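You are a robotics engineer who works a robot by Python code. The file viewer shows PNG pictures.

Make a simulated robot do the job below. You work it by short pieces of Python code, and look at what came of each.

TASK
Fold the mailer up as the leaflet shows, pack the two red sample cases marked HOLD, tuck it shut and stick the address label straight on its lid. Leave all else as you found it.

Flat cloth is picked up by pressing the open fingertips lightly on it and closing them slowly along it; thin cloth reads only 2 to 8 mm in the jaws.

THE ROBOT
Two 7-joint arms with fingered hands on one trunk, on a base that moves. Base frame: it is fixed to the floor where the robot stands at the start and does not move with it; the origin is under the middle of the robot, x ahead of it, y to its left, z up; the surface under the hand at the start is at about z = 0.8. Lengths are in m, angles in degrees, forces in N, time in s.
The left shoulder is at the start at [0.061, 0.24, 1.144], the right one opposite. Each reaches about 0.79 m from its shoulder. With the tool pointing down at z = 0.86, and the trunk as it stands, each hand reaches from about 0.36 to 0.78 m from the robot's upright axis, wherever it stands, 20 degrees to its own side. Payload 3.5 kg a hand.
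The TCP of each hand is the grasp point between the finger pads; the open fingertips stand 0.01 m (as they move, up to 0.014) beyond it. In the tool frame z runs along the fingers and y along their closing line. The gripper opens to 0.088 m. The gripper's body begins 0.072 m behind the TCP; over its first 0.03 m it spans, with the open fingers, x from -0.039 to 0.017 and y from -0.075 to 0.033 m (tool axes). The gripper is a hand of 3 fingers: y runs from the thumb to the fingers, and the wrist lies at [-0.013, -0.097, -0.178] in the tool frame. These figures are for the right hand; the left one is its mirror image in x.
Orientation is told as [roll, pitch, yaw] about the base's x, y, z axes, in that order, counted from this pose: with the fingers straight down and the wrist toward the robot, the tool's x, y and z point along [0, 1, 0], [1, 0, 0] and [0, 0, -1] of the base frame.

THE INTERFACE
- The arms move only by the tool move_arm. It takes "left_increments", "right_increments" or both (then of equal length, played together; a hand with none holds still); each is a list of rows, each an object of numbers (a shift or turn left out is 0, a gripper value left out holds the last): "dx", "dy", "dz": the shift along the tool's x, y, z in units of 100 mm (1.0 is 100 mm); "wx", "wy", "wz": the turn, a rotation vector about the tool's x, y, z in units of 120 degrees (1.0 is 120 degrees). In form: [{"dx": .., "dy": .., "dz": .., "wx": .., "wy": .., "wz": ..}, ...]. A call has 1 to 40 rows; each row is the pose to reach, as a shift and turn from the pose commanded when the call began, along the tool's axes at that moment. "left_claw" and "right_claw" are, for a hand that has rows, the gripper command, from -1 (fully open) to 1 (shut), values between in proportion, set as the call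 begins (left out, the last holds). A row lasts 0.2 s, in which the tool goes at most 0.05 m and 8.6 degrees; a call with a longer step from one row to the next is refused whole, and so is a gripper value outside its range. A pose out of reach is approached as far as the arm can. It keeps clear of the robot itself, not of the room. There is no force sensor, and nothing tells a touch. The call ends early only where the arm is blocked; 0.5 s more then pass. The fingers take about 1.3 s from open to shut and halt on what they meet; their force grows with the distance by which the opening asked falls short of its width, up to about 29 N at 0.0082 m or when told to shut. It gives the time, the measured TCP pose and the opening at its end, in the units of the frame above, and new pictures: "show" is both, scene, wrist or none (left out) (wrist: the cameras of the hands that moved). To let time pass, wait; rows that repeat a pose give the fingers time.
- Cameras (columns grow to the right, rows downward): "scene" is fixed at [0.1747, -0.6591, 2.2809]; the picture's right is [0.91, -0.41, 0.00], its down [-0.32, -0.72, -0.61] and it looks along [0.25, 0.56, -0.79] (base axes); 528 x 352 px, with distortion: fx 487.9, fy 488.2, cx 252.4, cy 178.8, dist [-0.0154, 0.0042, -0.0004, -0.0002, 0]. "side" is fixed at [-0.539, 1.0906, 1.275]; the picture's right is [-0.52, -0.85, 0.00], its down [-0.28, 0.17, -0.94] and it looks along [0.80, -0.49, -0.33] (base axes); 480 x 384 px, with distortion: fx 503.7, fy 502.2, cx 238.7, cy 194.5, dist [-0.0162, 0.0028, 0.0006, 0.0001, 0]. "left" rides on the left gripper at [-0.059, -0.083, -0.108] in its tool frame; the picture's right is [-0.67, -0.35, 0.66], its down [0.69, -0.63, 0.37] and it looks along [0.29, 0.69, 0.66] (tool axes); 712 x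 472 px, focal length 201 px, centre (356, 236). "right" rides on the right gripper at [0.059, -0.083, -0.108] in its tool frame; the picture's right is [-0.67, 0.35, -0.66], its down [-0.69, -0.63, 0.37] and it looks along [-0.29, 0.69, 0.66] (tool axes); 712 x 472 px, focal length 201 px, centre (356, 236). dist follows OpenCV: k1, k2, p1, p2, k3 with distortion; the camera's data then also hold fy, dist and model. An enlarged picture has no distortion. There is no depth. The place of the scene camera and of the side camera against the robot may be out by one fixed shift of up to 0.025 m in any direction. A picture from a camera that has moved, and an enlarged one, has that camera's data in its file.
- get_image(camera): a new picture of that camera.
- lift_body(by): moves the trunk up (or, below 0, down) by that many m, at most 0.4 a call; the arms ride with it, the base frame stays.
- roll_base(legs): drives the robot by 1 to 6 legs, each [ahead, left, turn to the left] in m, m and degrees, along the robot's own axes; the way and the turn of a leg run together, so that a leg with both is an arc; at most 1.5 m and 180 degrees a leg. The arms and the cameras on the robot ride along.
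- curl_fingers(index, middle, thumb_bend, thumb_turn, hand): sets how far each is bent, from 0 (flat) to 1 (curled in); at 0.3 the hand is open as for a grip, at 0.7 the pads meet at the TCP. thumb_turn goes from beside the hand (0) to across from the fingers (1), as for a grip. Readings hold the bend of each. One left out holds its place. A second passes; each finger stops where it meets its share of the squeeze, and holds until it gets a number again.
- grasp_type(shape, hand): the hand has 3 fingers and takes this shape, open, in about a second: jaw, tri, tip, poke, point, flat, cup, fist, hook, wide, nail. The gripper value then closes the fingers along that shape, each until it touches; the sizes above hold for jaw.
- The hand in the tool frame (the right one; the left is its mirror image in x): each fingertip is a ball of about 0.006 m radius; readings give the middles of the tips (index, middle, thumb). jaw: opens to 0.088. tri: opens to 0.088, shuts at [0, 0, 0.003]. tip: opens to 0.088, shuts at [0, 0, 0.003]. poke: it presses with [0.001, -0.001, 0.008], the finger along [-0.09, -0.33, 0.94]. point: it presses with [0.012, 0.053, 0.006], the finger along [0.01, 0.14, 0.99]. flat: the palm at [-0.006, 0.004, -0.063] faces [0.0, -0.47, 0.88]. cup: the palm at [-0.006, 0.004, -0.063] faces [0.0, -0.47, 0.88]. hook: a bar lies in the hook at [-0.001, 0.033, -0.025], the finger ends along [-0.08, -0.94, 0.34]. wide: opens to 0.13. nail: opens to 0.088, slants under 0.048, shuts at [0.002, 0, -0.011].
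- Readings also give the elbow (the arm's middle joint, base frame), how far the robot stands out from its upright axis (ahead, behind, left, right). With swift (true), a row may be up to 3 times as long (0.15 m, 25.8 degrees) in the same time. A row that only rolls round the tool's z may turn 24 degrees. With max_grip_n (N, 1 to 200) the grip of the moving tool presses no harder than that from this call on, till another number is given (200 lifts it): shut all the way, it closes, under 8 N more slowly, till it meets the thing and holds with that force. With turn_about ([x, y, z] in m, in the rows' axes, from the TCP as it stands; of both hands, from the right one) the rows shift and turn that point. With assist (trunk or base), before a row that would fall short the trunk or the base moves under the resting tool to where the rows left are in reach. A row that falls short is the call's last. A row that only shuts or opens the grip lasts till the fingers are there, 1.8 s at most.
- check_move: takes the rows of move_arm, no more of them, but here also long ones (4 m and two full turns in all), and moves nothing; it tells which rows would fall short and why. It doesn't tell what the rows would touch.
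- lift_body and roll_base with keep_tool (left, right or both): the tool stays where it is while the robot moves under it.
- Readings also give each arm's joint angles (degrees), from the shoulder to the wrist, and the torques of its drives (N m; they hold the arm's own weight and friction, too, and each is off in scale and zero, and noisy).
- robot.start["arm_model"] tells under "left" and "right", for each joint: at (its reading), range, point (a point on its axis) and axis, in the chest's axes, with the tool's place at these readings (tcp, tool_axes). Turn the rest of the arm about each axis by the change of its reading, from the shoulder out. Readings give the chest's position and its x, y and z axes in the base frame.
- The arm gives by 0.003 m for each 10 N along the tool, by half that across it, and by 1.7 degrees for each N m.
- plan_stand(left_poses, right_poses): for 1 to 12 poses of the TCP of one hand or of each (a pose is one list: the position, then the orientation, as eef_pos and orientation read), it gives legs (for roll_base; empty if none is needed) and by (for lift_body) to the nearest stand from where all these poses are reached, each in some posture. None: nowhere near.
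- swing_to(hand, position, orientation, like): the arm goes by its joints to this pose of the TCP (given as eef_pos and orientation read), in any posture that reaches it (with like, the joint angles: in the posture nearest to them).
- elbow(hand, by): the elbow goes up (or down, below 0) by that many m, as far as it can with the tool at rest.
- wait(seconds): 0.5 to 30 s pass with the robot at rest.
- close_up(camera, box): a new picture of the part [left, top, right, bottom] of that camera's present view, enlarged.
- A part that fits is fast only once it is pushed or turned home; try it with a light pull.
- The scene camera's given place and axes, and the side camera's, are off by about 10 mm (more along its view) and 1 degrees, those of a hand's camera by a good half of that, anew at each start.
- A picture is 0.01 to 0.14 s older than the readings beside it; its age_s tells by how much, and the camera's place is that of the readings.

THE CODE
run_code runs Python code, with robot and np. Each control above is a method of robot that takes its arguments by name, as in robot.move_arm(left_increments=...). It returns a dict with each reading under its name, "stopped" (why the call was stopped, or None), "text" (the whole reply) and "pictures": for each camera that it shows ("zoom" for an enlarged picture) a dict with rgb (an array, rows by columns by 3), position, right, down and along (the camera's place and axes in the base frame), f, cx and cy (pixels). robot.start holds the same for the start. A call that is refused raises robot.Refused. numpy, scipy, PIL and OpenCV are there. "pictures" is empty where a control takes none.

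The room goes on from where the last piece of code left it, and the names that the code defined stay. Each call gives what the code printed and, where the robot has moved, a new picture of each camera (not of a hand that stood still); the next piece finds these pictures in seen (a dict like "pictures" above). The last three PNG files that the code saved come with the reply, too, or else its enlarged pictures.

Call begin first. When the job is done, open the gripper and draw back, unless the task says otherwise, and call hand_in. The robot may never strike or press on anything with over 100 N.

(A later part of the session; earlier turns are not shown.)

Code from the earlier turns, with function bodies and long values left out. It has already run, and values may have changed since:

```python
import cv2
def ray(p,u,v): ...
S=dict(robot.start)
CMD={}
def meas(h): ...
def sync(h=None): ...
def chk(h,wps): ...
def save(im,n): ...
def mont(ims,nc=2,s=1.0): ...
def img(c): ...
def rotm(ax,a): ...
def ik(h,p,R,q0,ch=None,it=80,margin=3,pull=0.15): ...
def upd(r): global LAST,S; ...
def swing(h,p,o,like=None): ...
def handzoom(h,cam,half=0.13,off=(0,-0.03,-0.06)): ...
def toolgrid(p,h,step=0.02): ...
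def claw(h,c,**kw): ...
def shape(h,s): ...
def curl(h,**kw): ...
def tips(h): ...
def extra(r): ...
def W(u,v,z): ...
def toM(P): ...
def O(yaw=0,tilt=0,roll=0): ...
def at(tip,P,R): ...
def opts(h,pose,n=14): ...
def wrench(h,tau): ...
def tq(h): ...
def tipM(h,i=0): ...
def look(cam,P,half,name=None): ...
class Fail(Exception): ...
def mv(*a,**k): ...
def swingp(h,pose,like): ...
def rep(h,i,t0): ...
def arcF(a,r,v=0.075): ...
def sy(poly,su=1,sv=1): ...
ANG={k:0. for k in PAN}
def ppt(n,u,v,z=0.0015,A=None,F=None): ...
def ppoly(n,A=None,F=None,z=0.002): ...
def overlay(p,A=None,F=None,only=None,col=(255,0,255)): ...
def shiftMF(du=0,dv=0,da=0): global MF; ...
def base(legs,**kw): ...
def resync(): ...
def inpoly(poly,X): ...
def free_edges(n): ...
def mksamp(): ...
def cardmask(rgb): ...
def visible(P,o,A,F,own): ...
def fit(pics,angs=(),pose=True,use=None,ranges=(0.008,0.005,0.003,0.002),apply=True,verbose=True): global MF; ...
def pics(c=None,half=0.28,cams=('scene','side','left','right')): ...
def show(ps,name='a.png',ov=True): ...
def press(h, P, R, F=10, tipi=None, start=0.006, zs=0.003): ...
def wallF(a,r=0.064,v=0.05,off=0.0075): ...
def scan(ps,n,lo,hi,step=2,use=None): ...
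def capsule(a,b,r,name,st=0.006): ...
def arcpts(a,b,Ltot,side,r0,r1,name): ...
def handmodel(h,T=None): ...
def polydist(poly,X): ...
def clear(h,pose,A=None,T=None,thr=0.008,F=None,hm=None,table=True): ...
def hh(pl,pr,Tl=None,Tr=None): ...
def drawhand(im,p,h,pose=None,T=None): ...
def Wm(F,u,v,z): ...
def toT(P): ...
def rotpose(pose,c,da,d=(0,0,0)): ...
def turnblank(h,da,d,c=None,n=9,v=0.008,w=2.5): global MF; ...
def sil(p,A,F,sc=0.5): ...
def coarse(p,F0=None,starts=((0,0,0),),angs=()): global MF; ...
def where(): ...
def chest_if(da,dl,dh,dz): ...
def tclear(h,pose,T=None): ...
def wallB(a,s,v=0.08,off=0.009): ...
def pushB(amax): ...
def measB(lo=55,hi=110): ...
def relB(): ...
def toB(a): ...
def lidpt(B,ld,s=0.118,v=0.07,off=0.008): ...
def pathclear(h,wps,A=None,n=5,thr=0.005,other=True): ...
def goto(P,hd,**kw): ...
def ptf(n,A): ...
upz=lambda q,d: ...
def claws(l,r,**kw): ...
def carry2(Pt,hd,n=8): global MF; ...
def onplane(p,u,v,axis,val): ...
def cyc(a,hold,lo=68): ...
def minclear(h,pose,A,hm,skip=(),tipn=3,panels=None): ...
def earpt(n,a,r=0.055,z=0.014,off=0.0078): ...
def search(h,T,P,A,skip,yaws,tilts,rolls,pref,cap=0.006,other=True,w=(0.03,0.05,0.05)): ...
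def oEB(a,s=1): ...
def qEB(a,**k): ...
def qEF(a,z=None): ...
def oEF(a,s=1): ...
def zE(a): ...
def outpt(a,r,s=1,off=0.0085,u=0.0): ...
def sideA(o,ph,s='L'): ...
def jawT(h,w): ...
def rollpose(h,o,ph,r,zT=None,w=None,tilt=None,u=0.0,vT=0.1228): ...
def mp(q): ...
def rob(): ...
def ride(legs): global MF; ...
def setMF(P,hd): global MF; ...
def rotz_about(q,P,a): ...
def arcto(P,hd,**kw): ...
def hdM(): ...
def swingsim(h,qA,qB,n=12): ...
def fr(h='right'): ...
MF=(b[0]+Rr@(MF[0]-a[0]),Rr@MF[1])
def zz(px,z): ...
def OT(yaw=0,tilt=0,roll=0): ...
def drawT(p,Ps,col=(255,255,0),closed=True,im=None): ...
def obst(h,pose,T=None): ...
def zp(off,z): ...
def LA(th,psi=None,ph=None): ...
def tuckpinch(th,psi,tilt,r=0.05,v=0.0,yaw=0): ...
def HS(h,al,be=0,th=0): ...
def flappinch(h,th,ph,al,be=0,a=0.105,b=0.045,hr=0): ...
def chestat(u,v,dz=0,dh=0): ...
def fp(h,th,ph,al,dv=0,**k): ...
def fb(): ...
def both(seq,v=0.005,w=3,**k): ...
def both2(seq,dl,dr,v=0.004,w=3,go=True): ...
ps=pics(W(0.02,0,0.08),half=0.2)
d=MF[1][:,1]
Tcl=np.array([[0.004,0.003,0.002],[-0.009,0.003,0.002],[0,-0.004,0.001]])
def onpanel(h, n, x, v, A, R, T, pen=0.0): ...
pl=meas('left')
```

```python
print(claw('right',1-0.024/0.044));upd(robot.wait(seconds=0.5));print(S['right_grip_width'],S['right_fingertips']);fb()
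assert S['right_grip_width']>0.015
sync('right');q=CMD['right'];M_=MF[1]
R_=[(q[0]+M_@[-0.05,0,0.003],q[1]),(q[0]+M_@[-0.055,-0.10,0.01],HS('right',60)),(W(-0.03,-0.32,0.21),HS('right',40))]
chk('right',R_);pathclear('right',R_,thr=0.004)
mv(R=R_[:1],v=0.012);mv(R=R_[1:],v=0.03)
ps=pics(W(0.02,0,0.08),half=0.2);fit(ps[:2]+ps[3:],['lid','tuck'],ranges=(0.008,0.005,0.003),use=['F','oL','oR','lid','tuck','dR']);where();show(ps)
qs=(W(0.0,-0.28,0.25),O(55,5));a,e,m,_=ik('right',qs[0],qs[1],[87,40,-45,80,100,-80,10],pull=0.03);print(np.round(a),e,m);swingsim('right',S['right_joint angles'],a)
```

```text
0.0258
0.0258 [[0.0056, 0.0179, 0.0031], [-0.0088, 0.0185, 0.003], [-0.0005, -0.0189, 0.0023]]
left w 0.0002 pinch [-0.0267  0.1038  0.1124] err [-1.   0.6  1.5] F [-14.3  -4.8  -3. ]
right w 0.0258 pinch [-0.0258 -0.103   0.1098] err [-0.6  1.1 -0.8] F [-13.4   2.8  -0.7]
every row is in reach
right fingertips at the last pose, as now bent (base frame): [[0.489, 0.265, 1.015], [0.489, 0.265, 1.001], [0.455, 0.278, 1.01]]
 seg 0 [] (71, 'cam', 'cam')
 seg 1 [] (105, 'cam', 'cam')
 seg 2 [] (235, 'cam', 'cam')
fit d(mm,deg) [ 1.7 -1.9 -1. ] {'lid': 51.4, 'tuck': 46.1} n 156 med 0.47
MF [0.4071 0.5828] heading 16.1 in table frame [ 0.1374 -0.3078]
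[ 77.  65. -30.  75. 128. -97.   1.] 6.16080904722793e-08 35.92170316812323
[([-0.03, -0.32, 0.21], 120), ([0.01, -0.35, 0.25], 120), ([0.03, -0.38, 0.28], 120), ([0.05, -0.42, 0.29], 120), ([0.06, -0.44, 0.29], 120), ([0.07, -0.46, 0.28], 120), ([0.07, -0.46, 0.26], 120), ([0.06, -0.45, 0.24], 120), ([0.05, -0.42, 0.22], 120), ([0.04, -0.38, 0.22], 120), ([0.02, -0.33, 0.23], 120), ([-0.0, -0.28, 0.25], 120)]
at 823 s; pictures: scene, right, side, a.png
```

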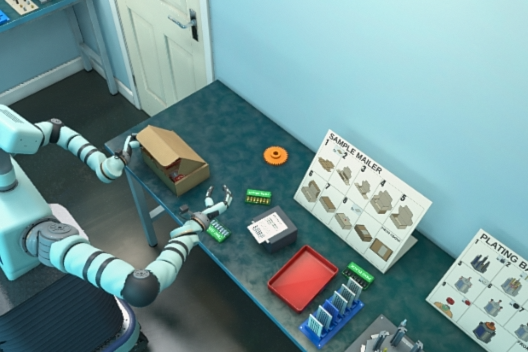

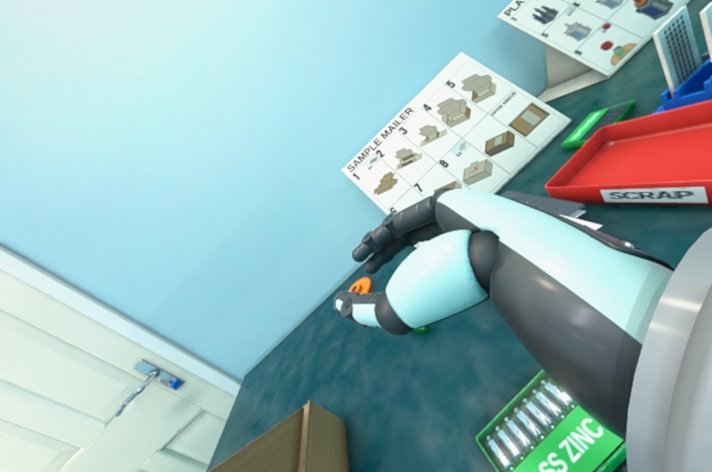

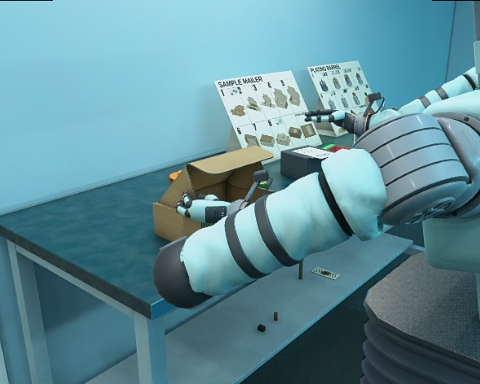

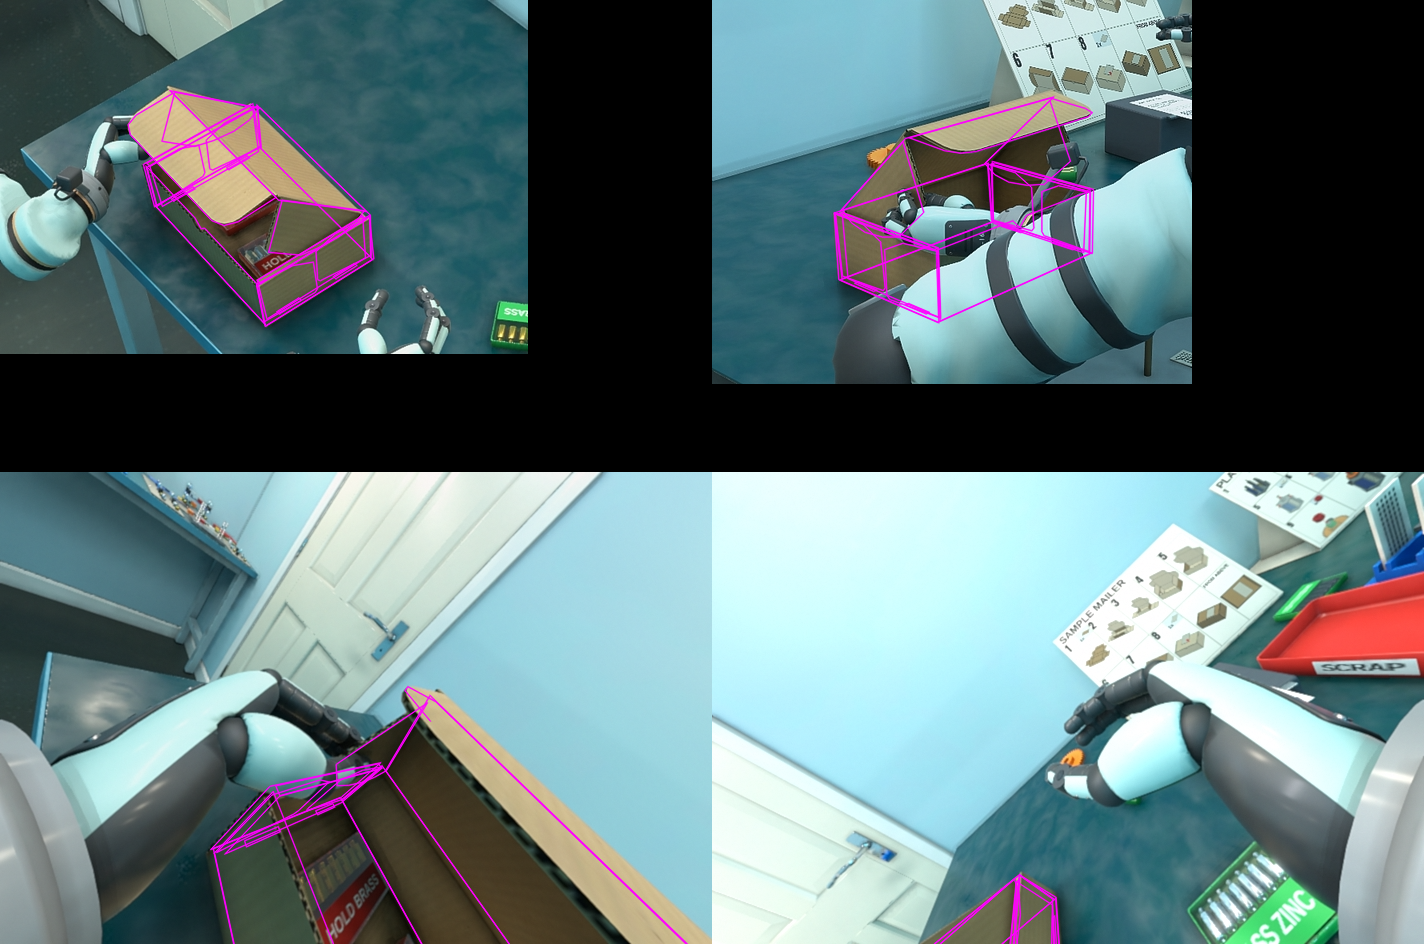

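```python
swingp('right',qs,a);sync('right');print(claw('right',1-0.05/0.044))
qv=(W(0.06,-0.27,0.13),O(72,5));r=chk('right',[qv]);mv(R=qv,v=0.025)
zr_=look('right',W(-0.005,-0.1,0.10),0.125);zsd=look('side',W(0,0,0.1),0.14);zsc=look('scene',W(0,0,0.1),0.15)
ANG.update(LA(44,56,88));setMF([0.406,0.583],16.8)
save(mont([cv2.resize(zr_['rgb'],None,fx=2,fy=2,interpolation=cv2.INTER_CUBIC)],1),'a.png');save(mont([overlay(zr_),overlay(zsd),overlay(zsc)],2),'b.png')
```

```text
plan [ 77.  65. -30.  75. 128. -97.   1.] 0.0 36
got  [76.5, 66.0, -30.0, 76.4, 128.2, -96.5, 1.7]
0.0484
every row is in reach
right fingertips at the last pose, as now bent (base frame): [[0.535, 0.372, 0.929], [0.549, 0.371, 0.929], [0.539, 0.309, 0.924]]
at 829 s; pictures: scene, right, side, a.png, b.png
```

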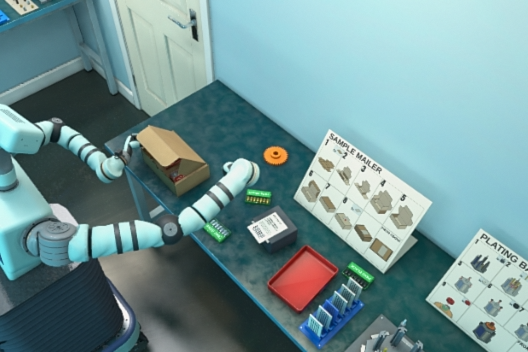

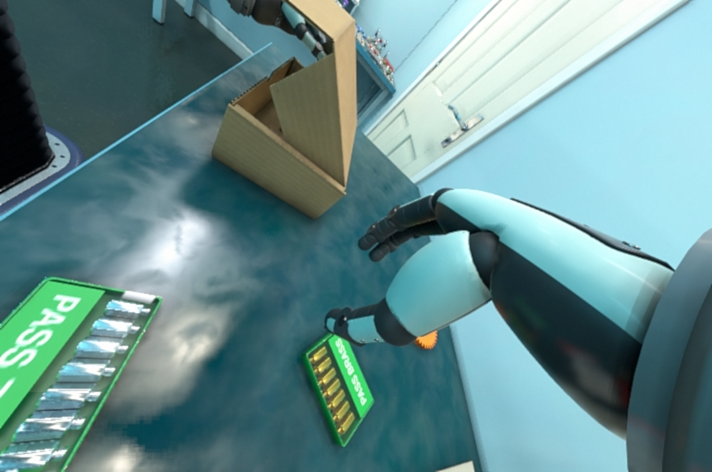

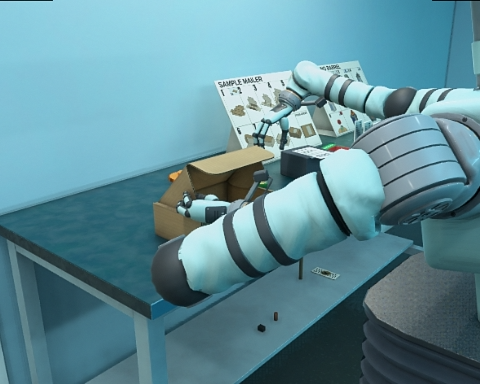

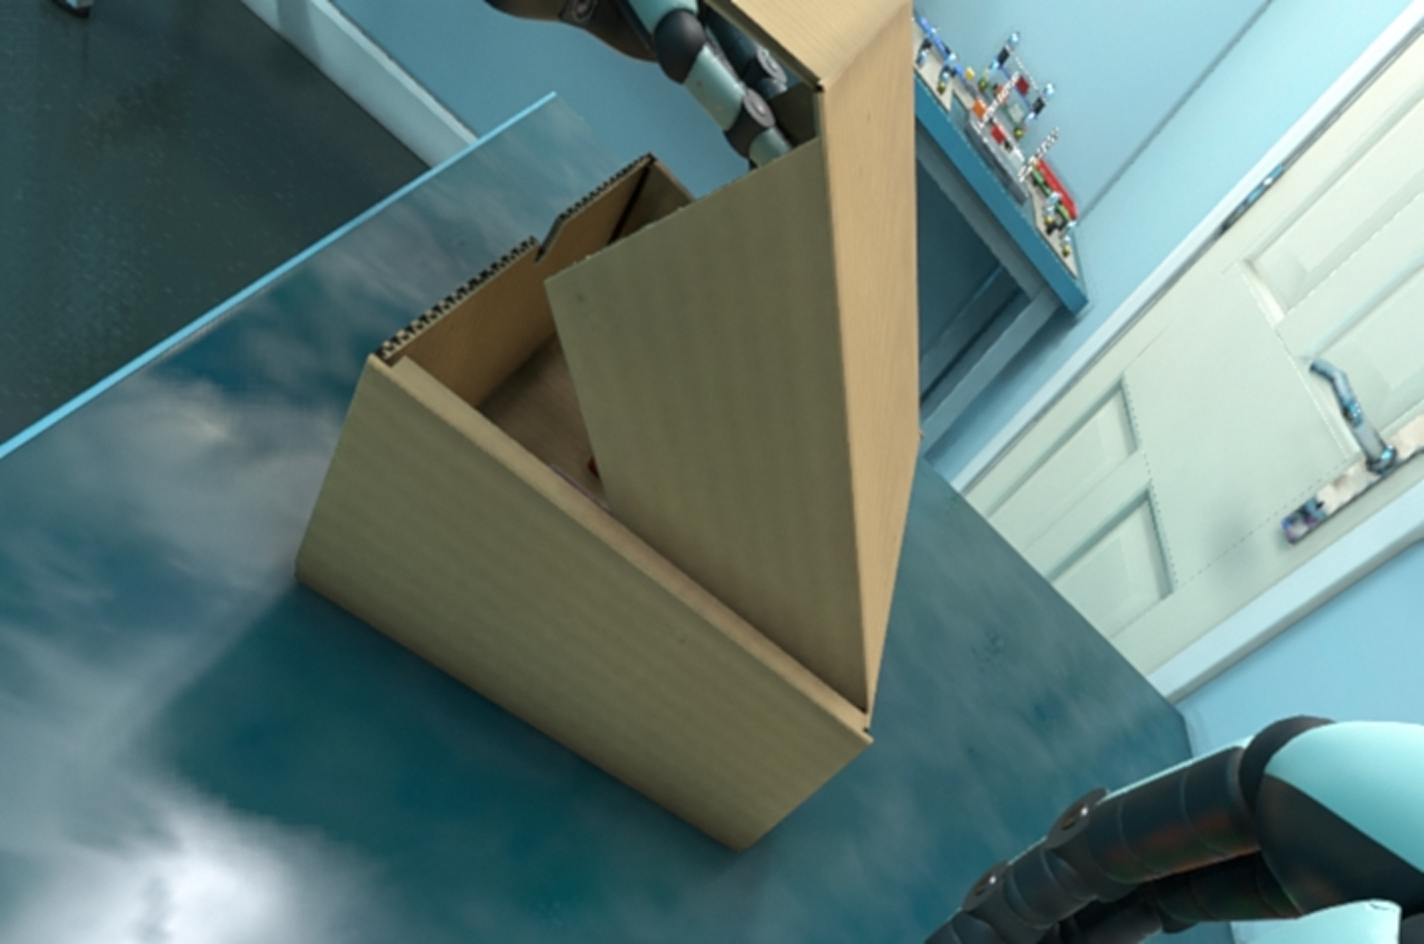

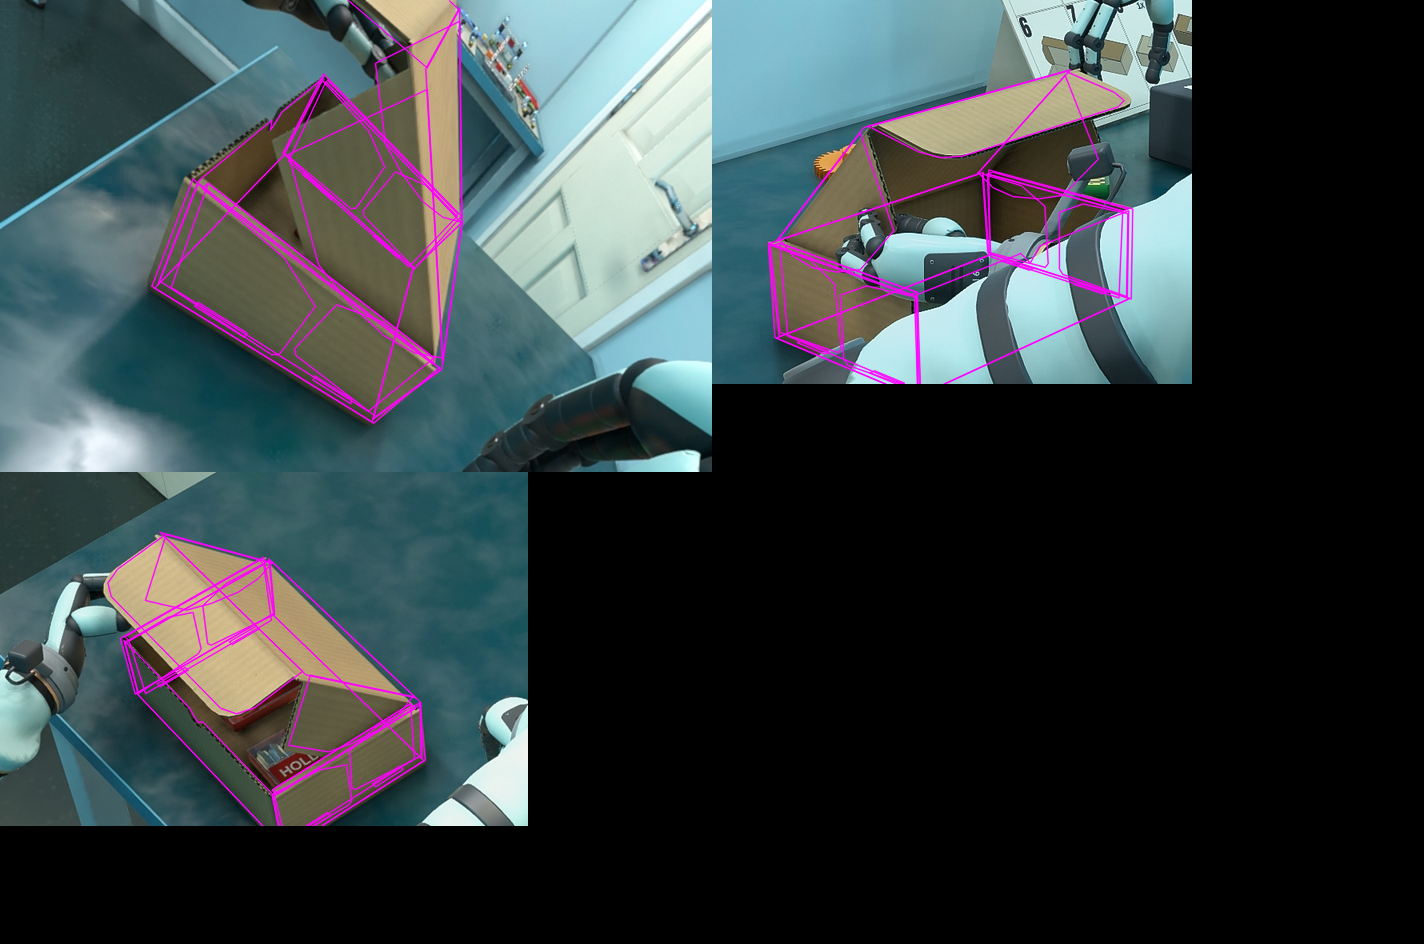

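```python
def onv(p,px,v,sc=1):
    o,d=ray(p,px[0]/sc,px[1]/sc);o=toM(o);d=d@MF[1];return o+d*(v-o[1])/d[1]
for n,px,v in [('oTF',(370,355),-.1165),('oBF',(295,575),-.1165),('oBB',(740,852),-.1165),('oTB',(872,741),-.1165),('hinge',(868,712),-.106),('tuckh',(822,90),-.103),('flaproot',(820,138),-.106),('flaptip',(546,283),-.107),('Fr',(380,350),-.111),('Fl',(648,155),.111)]:
    print(n,np.round(onv(zr_,px,v,2),4))
```

```text
oTF [-0.0778 -0.1165  0.075 ]
oBF [-0.0765 -0.1165  0.0008]
oBB [ 0.0751 -0.1165 -0.0012]
oTB [ 0.0754 -0.1165  0.0736]
hinge [ 0.0716 -0.106   0.0745]
tuckh [-0.0297 -0.103   0.1788]
flaproot [-0.0256 -0.106   0.1736]
flaptip [-0.0553 -0.107   0.1123]
Fr [-0.0777 -0.111   0.0741]
Fl [-0.0733  0.111   0.0756]
at 829 s; pictures: none, as the robot has not moved
```

```python
ANG['B']=91.0;ANG.update(LA(44.2,57,88))
ps=pics(W(0.0,0,0.08),half=0.18);fit([ps[0],ps[1],zr_],['lid','tuck'],ranges=(0.005,0.003,0.002),use=['F','oL','oR','lid','tuck','dR']);where()
print(claw('right',1.0,max_grip_n=29));upd(robot.wait(seconds=0.5));TR=np.array(S['right_fingertips']);print(TR)
save(mont([overlay(zr_),overlay(ps[1]),overlay(ps[0])],2),'b.png')
RH=O(62,4,0);A=dict(ANG);qh=onpanel('right','lid',0.146+0.052,-0.004,A,RH,TR,pen=0.0)
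w_=[(W(0.06,-0.16,0.19),O(66,4)),(qh[0]+MF[1]@[0.02,0,0.03],RH),(qh[0]+MF[1]@[0.004,0,0.004],RH)]
chk('right',w_+[qh]);pathclear('right',w_+[qh],thr=0.003);print(mp(qh))
```

```text
fit d(mm,deg) [-0.2 -1.7 -0.8] {'lid': 42.7, 'tuck': 56.4} n 218 med 0.39
MF [0.4062 0.5813] heading 16.0 in table frame [ 0.1361 -0.3089]
0.0001
[[ 0.0045 -0.0018  0.0018]
 [-0.0092  0.0011  0.0032]
 [-0.0013  0.0011  0.0007]]
every row is in reach
right fingertips at the last pose, as now bent (base frame): [[0.443, 0.585, 0.921], [0.46, 0.589, 0.92], [0.451, 0.594, 0.923]]
 seg 0 [] (262, 'thumbtip', 'index')
 seg 1 [] (127, 'thumbtip', 'index')
 seg 2 [] (109, 'thumbtip', 'index')
 seg 3 ['index-lid', 'indextip-lid'] (105, 'thumbtip', 'index')
[ 0.0442 -0.0033  0.1223]
at 834 s; pictures: scene, right, side, b.png
```

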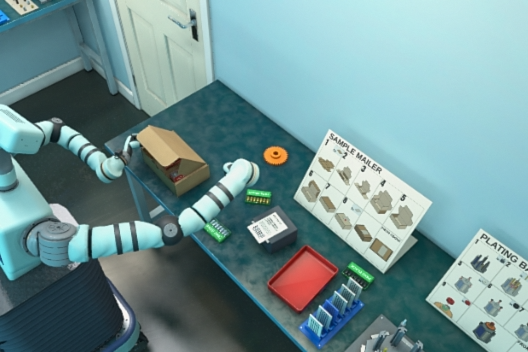

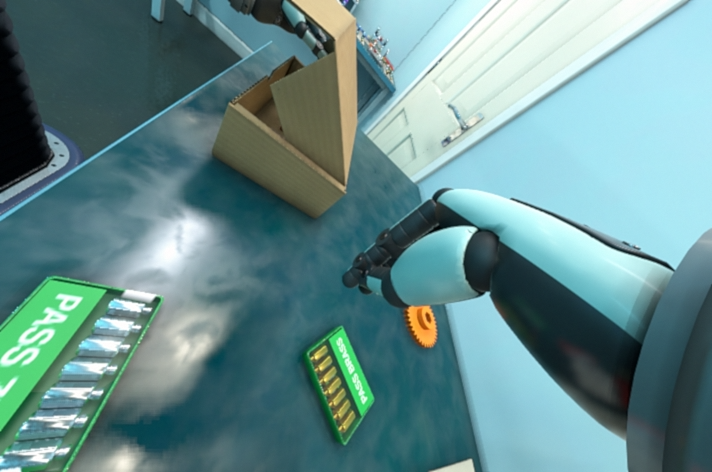

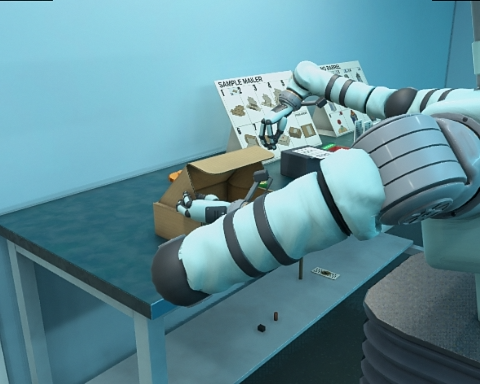

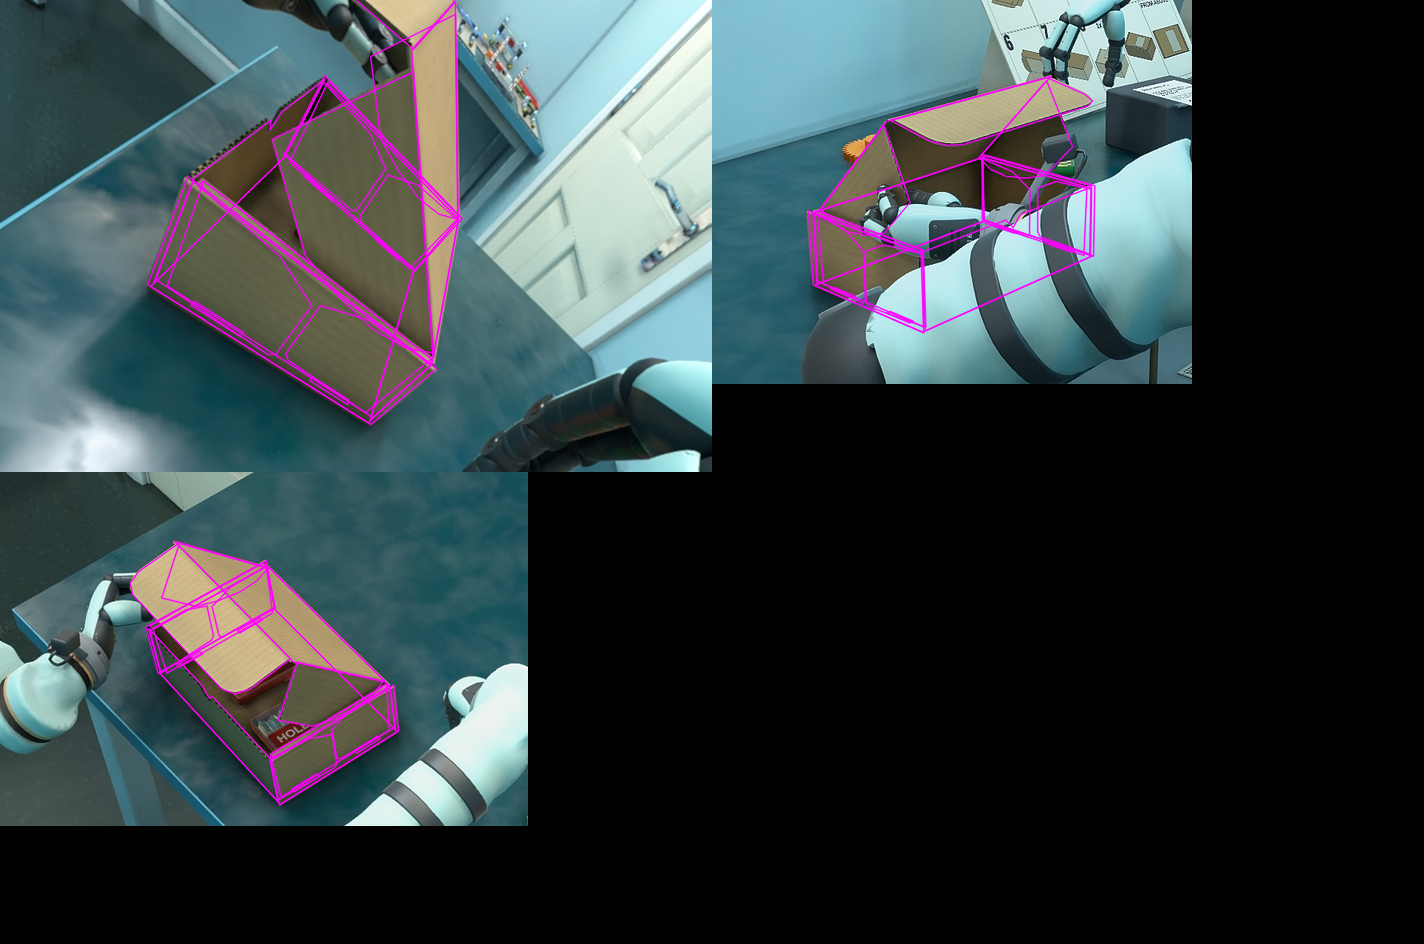

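```python
def hinge_rot(q,da):
    P=ppt('B',0.146,0,0.002);R=rotm(-MF[1][:,1],np.radians(da));return (P+R@(q[0]-P),q[1])
ql=[hinge_rot(CMD['left'],a) for a in (3.5,7)]
print(mp(ql[-1]),[c for c in clear('left',ql[-1],LA(51,57,88),thr=0.015) if 'dL' not in c])
mv(L=ql,v=0.003);fb()
ANG.update(LA(50.5,56.5,88))
ps=pics(W(0.0,0,0.08),half=0.18);zr_=look('right',W(-0.005,-0.1,0.10),0.125);fit([ps[0],ps[1],zr_],['lid','tuck'],ranges=(0.006,0.003,0.002),use=['F','oL','oR','lid','tuck','dR']);where()
A=dict(ANG);qh=onpanel('right','lid',0.146+0.054,-0.002,A,RH,TR,pen=0.001)
w_=[(W(0.06,-0.16,0.19),O(66,4)),(qh[0]+MF[1]@[0.02,0,0.03],RH),(qh[0]+MF[1]@[0.005,0,0.005],RH)]
mv(R=w_,v=0.02);t0=tq('right');mv(R=qh,v=0.002);fr()
save(mont([overlay(zr_),overlay(ps[1]),img('right')['rgb'],look('side',W(0,0,0.1),0.14)['rgb']],2),'b.png')
```

```text
[-0.0338  0.1091  0.0988] ['middle-eFL 11', 'middletip-eFL 12', 'middle-oL 5', 'middletip-oL 6', 'middle-sL 6', 'middletip-sL 6', 'middle-iL 9', 'middletip-iL 7']
left w 0.0002 pinch [-0.0327  0.104   0.0993] err [-0.6 -2.   1. ] F [-15.1  -4.2  -4.2]
right w 0.0001 pinch [ 0.0612 -0.2666  0.1302] err [-2.4  0.2 -0.1] F [-7.7  2.9  2.9]
fit d(mm,deg) [-0.7 -0.5 -0. ] {'lid': 48.2, 'tuck': 57.8} n 197 med 0.44
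MF [0.4057 0.5807] heading 16.0 in table frame [ 0.1354 -0.3093]
w 0.0001 tips [[0.0304, -0.0046, 0.1193], [0.0461, -0.0045, 0.1167], [0.0403, 0.0049, 0.1221]] F [-2.  -0.5 -1.4]
at 841 s; pictures: scene, right, left, side, b.png
```

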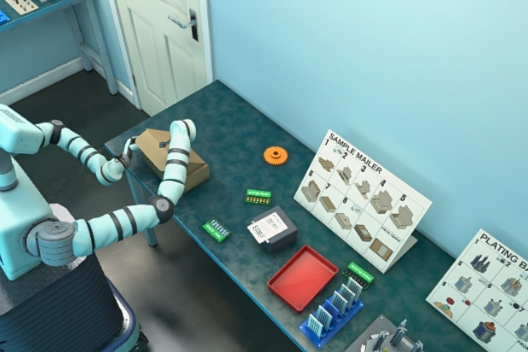

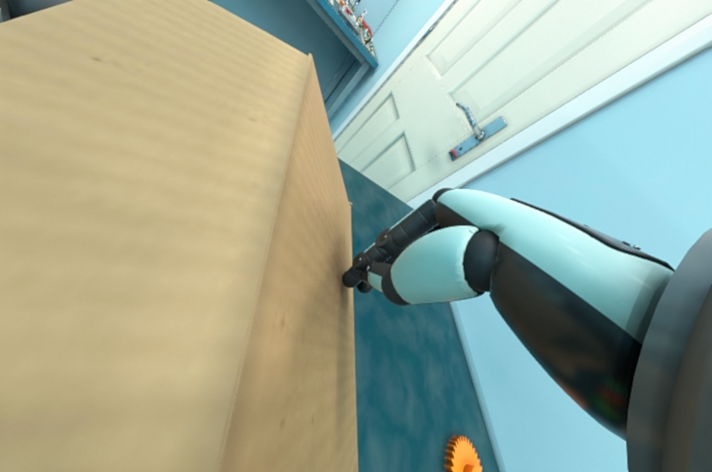

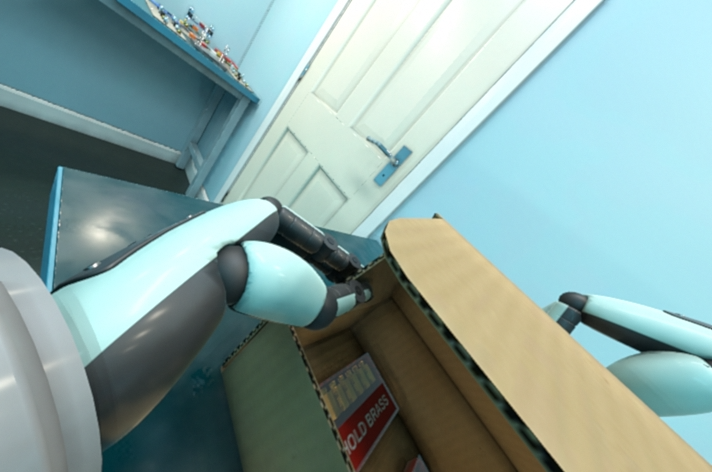

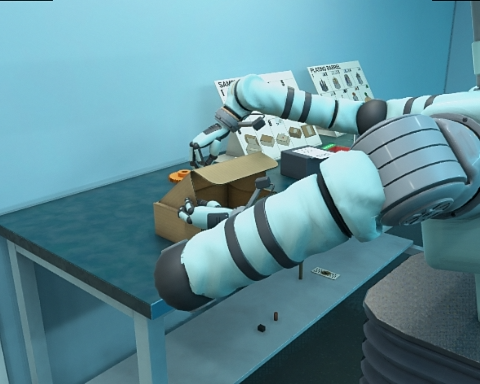

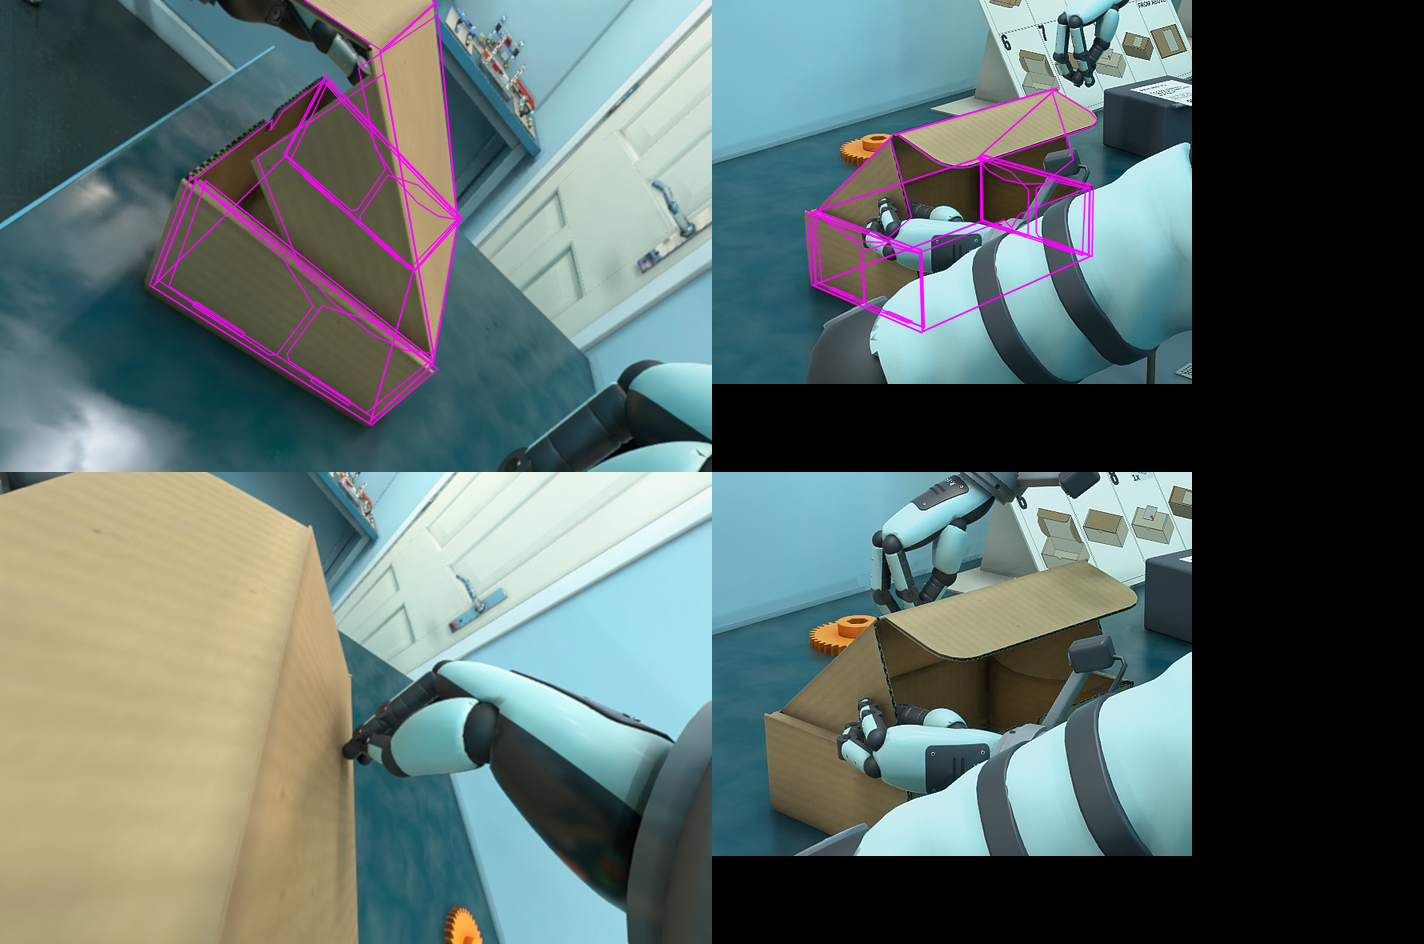

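```python
qh=onpanel('right','lid',0.146+0.054,-0.002,A,RH,TR,pen=0.0025);mv(R=qh,v=0.002);fr()
print(claw('left',1-0.024/0.044));upd(robot.wait(seconds=0.5));print(S['left_grip_width'],np.round(toM(tips('left')),4));fr()
assert S['left_grip_width']>0.015
sync('left');q=CMD['left'];M_=MF[1]
L_=[(q[0]+M_@[-0.05,0,0.004],q[1]),(q[0]+M_@[-0.09,0.01,0.008],q[1])]
chk('left',L_);pathclear('left',L_,thr=0.004)
mv(L=L_,v=0.012);fr()
ps=pics(W(0.0,0,0.08),half=0.18);fit(ps[:3],['lid','tuck'],ranges=(0.008,0.005,0.003,0.002),use=['F','oL','oR','lid','tuck','dR','dL']);where();show(ps)
```

```text
w 0.0001 tips [[0.0286, -0.0053, 0.1189], [0.0444, -0.0049, 0.1162], [0.0386, 0.0044, 0.1216]] F [-6.1  0.  -4.5]
0.0252
0.0252 [[-0.0252  0.1243  0.1047]
 [-0.0261  0.1234  0.0905]
 [-0.0384  0.0889  0.0993]]
w 0.0001 tips [[0.0289, -0.0031, 0.1175], [0.0447, -0.0027, 0.1148], [0.0389, 0.0066, 0.1202]] F [-3.2 -0.3 -2.4]
every row is in reach
left fingertips at the last pose, as now bent (base frame): [[0.258, 0.679, 0.912], [0.258, 0.679, 0.898], [0.255, 0.642, 0.907]]
 seg 0 [] (105, 'thumbtip', 'index')
 seg 1 [] (143, 'thumbtip', 'index')
w 0.0001 tips [[0.0288, -0.0031, 0.1174], [0.0446, -0.0027, 0.1147], [0.0388, 0.0066, 0.1201]] F [-2.7  0.3 -2.7]
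fit d(mm,deg) [-0.  -0.4 -0.5] {'lid': 50.8, 'tuck': 56.3} n 176 med 0.42
MF [0.4057 0.5803] heading 15.4 in table frame [ 0.1353 -0.3097]
at 846 s; pictures: scene, left, side, a.png
```

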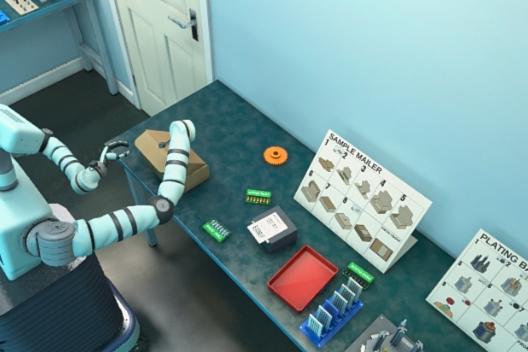

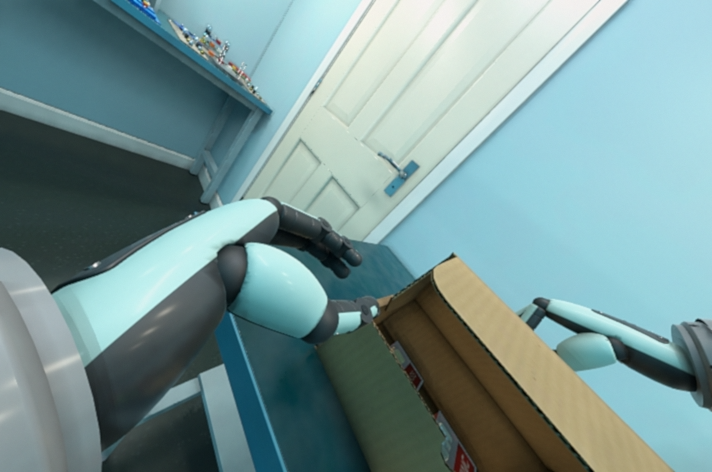

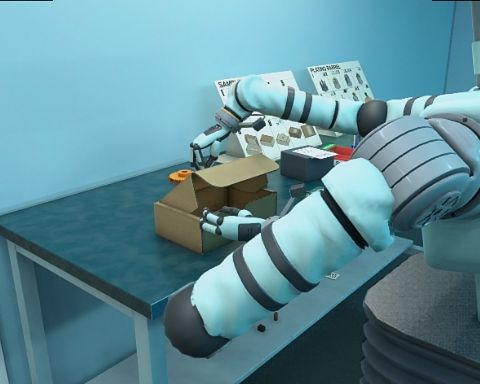

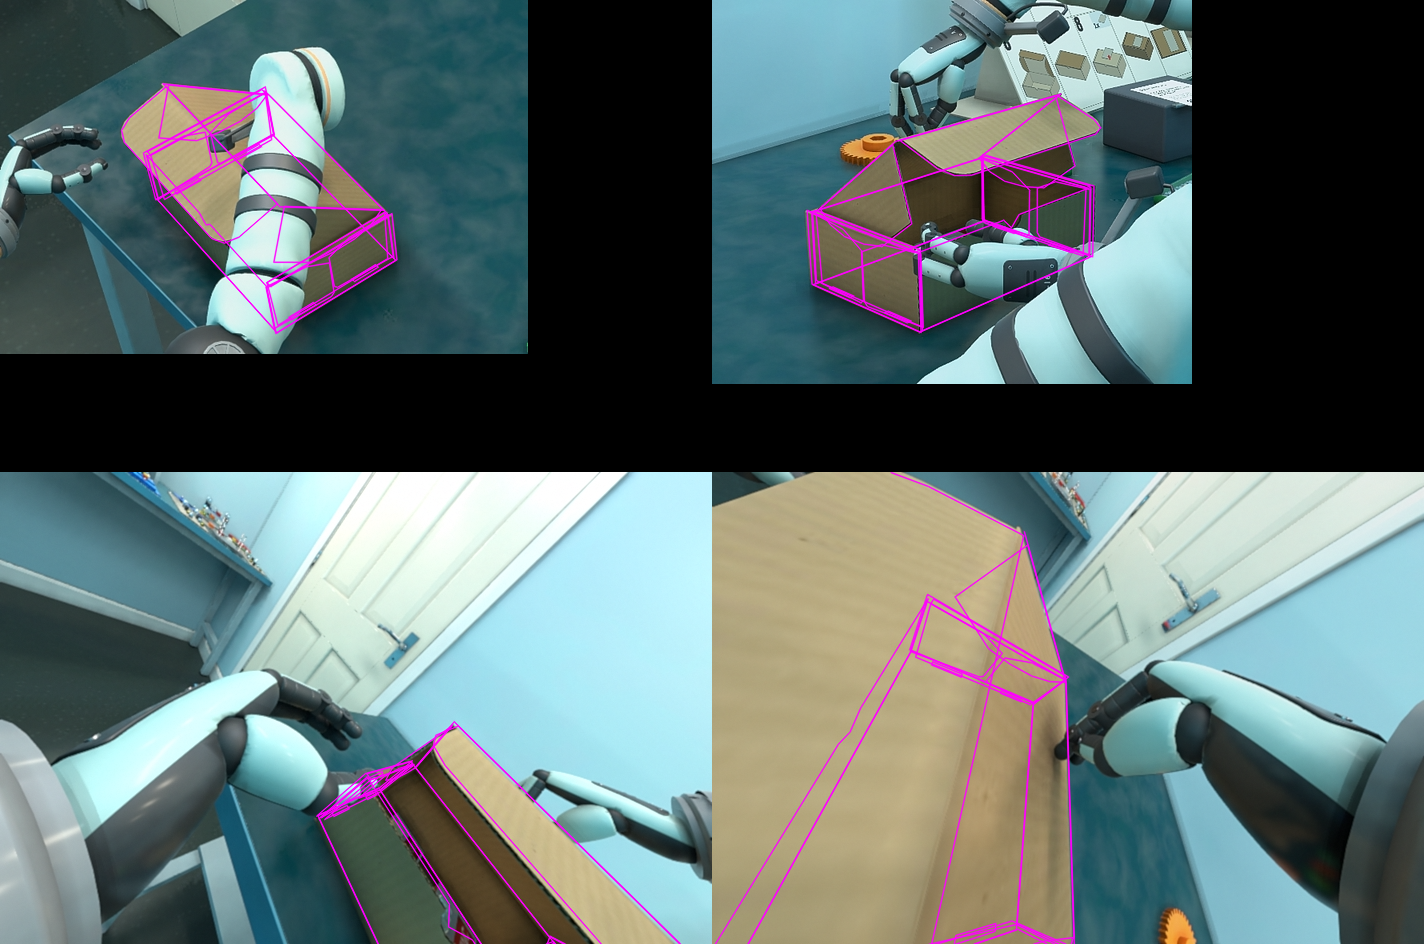

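```python
q=CMD['left'];qq=(W(-0.16,0.10,0.14),HS('left',64,15));chk('left',[qq]);mv(L=qq,v=0.02)
print(claw('left',1.0));upd(robot.wait(seconds=0.5));TL=np.array(S['left_fingertips']);print(TL)
def pushp(th,psi,r,be,pen=0.0,v=0.0,al=60): return onpanel('left','tuck',0.29+r,v,LA(th,psi,88),HS('left',al,be),TL,pen)
def holdp(th,a=0.040,pen=0.0,v=-0.002): return onpanel('right','lid',0.146+a,v,LA(th,57,88),RH,TR,pen)
PP=[(52,57,.054,42),(52,70,.053,38),(52,85,.050,32),(53,98,.047,26),(55,108,.045,20),(59,109,.044,18),(63,109,.042,16),(67,107,.034,16)]
for x in PP:
    q=pushp(*x);print(x,mp(q),[c for c in clear('left',q,LA(x[0],x[1],88),thr=0.012) if 'tip-tuck' not in c],hh(q,holdp(x[0])))
pre=[(W(-0.15,0.03,0.19),HS('left',60,35)),upz(pushp(*PP[0]),0.02)]
chk('left',pre+[pushp(*x) for x in PP]);pathclear('left',pre,thr=0.005)
```

```text
every row is in reach
left fingertips at the last pose, as now bent (base frame): [[0.233, 0.653, 0.944], [0.229, 0.653, 0.931], [0.224, 0.617, 0.939]]
0.0
[[-0.0046 -0.0018  0.0017]
 [ 0.0107  0.0006  0.0018]
 [ 0.0017  0.0006  0.0001]]
(52, 57, 0.054, 42) [-0.0951 -0.0003  0.1599] ['index-tuck 9', 'middle-tuck 1', 'thumb-tuck 11'] (61, 'indextip', 'cam')
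(52, 70, 0.053, 38) [-0.0913 -0.0002  0.1474] ['index-tuck 7', 'middle-tuck 1', 'thumb-tuck 10'] (67, 'indextip', 'cam')
(52, 85, 0.05, 32) [-0.0823 -0.      0.1363] ['index-tuck 4', 'middle-tuck 0', 'thumb-tuck 9'] (73, 'indextip', 'cam')
(53, 98, 0.047, 26) [-0.0734  0.0001  0.1271] ['index-tuck 2', 'middle-tuck -0', 'thumb-tuck 8'] (78, 'indextip', 'cam')
(55, 108, 0.045, 20) [-0.0669  0.0003  0.119 ] ['index-tuck 0', 'middle-tuck -1', 'thumb-tuck 7'] (83, 'indextip', 'cam')
(59, 109, 0.044, 18) [-0.0682  0.0003  0.1097] ['index-tuck -1', 'middle-tuck -1', 'thumb-tuck 7'] (89, 'indextip', 'cam')
(63, 109, 0.042, 16) [-0.07    0.0004  0.1018] ['middle-F 9', 'middletip-F 11', 'index-tuck -1', 'middle-tuck -1', 'thumb-tuck 6'] (89, 'index', 'indextip')
(67, 107, 0.034, 16) [-0.0722  0.0004  0.1002] ['middle-F 7', 'middletip-F 9', 'index-tuck -1', 'middle-tuck -0', 'thumb-tuck 7'] (89, 'index', 'indextip')
left hand would fall short: row 1, 2 (row 1: joint 6, 7 at its end (1 is at the shoulder); short by 0.014 m and 4.0 degrees; another posture of the arm reaches the last pose; with assist the robot looks for a place from which the rows are in reach)
left fingertips at the last pose, as now bent (base frame): [[0.339, 0.561, 0.905], [0.337, 0.564, 0.89], [0.337, 0.564, 0.899]]
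 seg 0 [] (95, 'indextip', 'cam')
 seg 1 [] (48, 'indextip', 'cam')
at 850 s; pictures: scene, left, side
```

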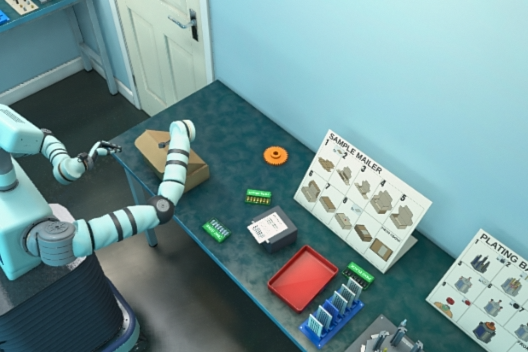

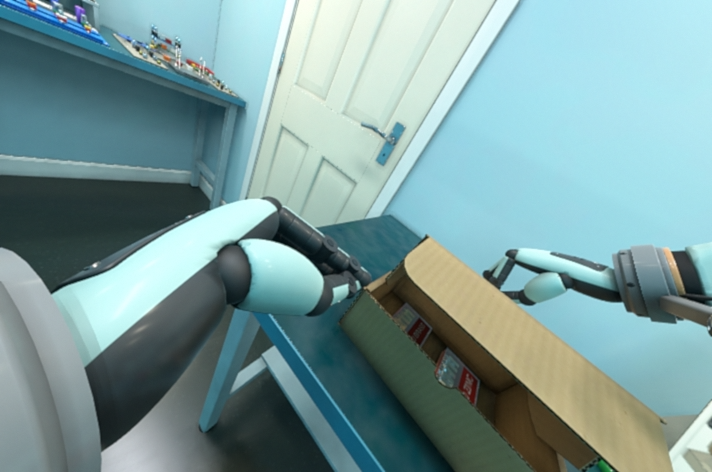

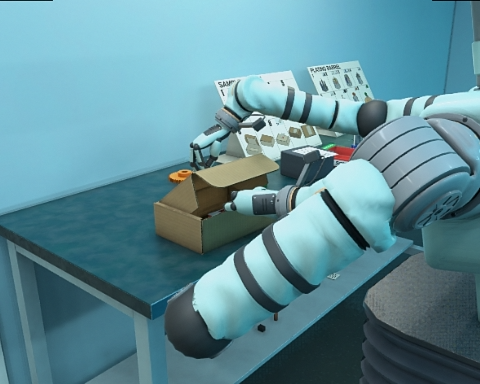

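```python
print(S['left_joint angles'])
def PR(al,pit,rol): return MF[1]@rotm(np.array([0,1.,0]),np.radians(pit))@rotm(np.array([1.,0,0]),np.radians(rol))@MF[1].T@HS('left',al)
res=[]
for al in (35,45,55):
  for pit in (15,28):
    for rol in (-20,0,20,40):
        R=PR(al,pit,rol);q=S['left_joint angles'];mm=99;em=0
        for P in [W(-0.15,0.05,0.18),W(-0.095,0,0.17),W(-0.07,0,0.125),W(-0.07,0,0.10)]:
            q,e,m,pts=ik('left',P,R,q,pull=0.02);mm=min(mm,m);em=max(em,e)
        res.append((round(mm),round(em,3),al,pit,rol,np.round(q)))
for r in sorted(res,key=lambda r:-r[0])[:14]: print(r)
```

```text
[47.4, 38.9, -62.5, 142.0, 24.4, -143.7, -149.7]
(4, np.float64(0.0), 55, 15, -20, array([  66.,   31.,  -75.,  114.,   23., -115., -122.]))
(4, np.float64(0.0), 55, 28, -20, array([  71.,   32.,  -71.,  116.,   44., -118., -122.]))
(4, np.float64(0.0), 55, 28, 0, array([  85.,   37.,  -84.,  116.,   51., -115., -130.]))
(3, np.float64(0.003), 35, 15, -20, array([  66.,   42.,  -79.,  115.,   -3.,  -81., -127.]))
(3, np.float64(0.071), 35, 15, 0, array([  84.,   46.,  -95.,  118.,   11.,  -83., -133.]))
(3, np.float64(0.06), 35, 15, 20, array([ 103.,   45., -110.,  119.,   23.,  -81., -141.]))
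(3, np.float64(0.01), 35, 15, 40, array([ 125.,   35., -129.,  119.,   33.,  -74., -144.]))
(3, np.float64(0.019), 35, 28, -20, array([  71.,   44.,  -78.,  119.,   18.,  -82., -130.]))
(3, np.float64(0.084), 35, 28, 0, array([  89.,   49.,  -94.,  120.,   27.,  -76., -139.]))
(3, np.float64(0.009), 35, 28, 20, array([ 110.,   47., -112.,  119.,   34.,  -66., -147.]))
(3, np.float64(0.0), 35, 28, 40, array([ 129.,   38., -129.,  116.,   40.,  -53., -157.]))
(3, np.float64(0.003), 45, 15, -20, array([  65.,   37.,  -76.,  115.,   10.,  -98., -127.]))
(3, np.float64(0.012), 45, 15, 0, array([  81.,   41.,  -90.,  118.,   22., -101., -132.]))
(3, np.float64(0.072), 45, 15, 20, array([  98.,   40., -105.,  119.,   33., -101., -138.]))
at 850 s; pictures: none, as the robot has not moved
```

```python
res=[]
for al in (45,55,62):
  for pit in (15,28,38):
    for rol in (-30,-15,0):
        R=PR(al,pit,rol);q=S['left_joint angles'];ms=[];em=0
        for P in [W(-0.11,0.13,0.18),W(-0.095,0.04,0.18),W(-0.095,0,0.165),W(-0.07,0,0.125),W(-0.07,0,0.10)]:
            q,e,m,pts=ik('left',P,R,q,pull=0.02);ms.append(round(m));em=max(em,e)
        res.append((min(ms),ms,round(float(em),3),al,pit,rol,np.round(q)))
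for r in sorted(res,key=lambda r:-r[0])[:14]: print(r)
```

```text
(7, [7, 14, 22, 28, 30], 0.0, 55, 38, -30, array([  78.,   33.,  -71.,  114.,   60., -118., -110.]))
(7, [7, 16, 21, 27, 29], 0.0, 55, 38, 0, array([  93.,   39.,  -87.,  115.,   64., -106., -132.]))
(6, [6, 14, 18, 24, 26], 0.0, 45, 38, 0, array([  95.,   45.,  -91.,  118.,   52.,  -87., -139.]))
(6, [6, 17, 22, 28, 29], 0.0, 55, 38, -15, array([  87.,   37.,  -80.,  115.,   63., -112., -120.]))
(6, [6, 12, 14, 28, 32], 0.0, 62, 28, -30, array([  64.,   23.,  -61.,  112.,   46., -131., -116.]))
(5, [5, 13, 18, 24, 26], 0.0, 45, 38, -15, array([  83.,   42.,  -80.,  118.,   49.,  -96., -128.]))
(5, [5, 17, 24, 31, 34], 0.0, 62, 15, -30, array([  59.,   23.,  -65.,  110.,   23., -122., -119.]))
(5, [5, 10, 11, 28, 32], 0.0, 62, 28, -15, array([  73.,   28.,  -71.,  112.,   54., -131., -119.]))
(5, [5, 12, 16, 29, 31], 0.0, 62, 28, 0, array([  91.,   32.,  -89.,  113.,   63., -125., -119.]))
(4, [4, 13, 19, 27, 30], 0.0, 45, 15, -30, array([  63.,   35.,  -75.,  114.,    7.,  -98., -118.]))
(4, [4, 13, 18, 24, 26], 0.0, 45, 38, -30, array([  73.,   38.,  -72.,  118.,   44., -102., -118.]))
(4, [4, 15, 21, 29, 31], 0.0, 55, 15, -30, array([  61.,   28.,  -70.,  113.,   17., -113., -119.]))
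(4, [4, 15, 21, 27, 29], 0.0, 55, 28, -30, array([  68.,   30.,  -68.,  115.,   41., -119., -115.]))
(4, [4, 14, 20, 26, 28], 0.0, 55, 28, -15, array([  81.,   35.,  -81.,  116.,   49., -116., -118.]))
at 850 s; pictures: none, as the robot has not moved
```

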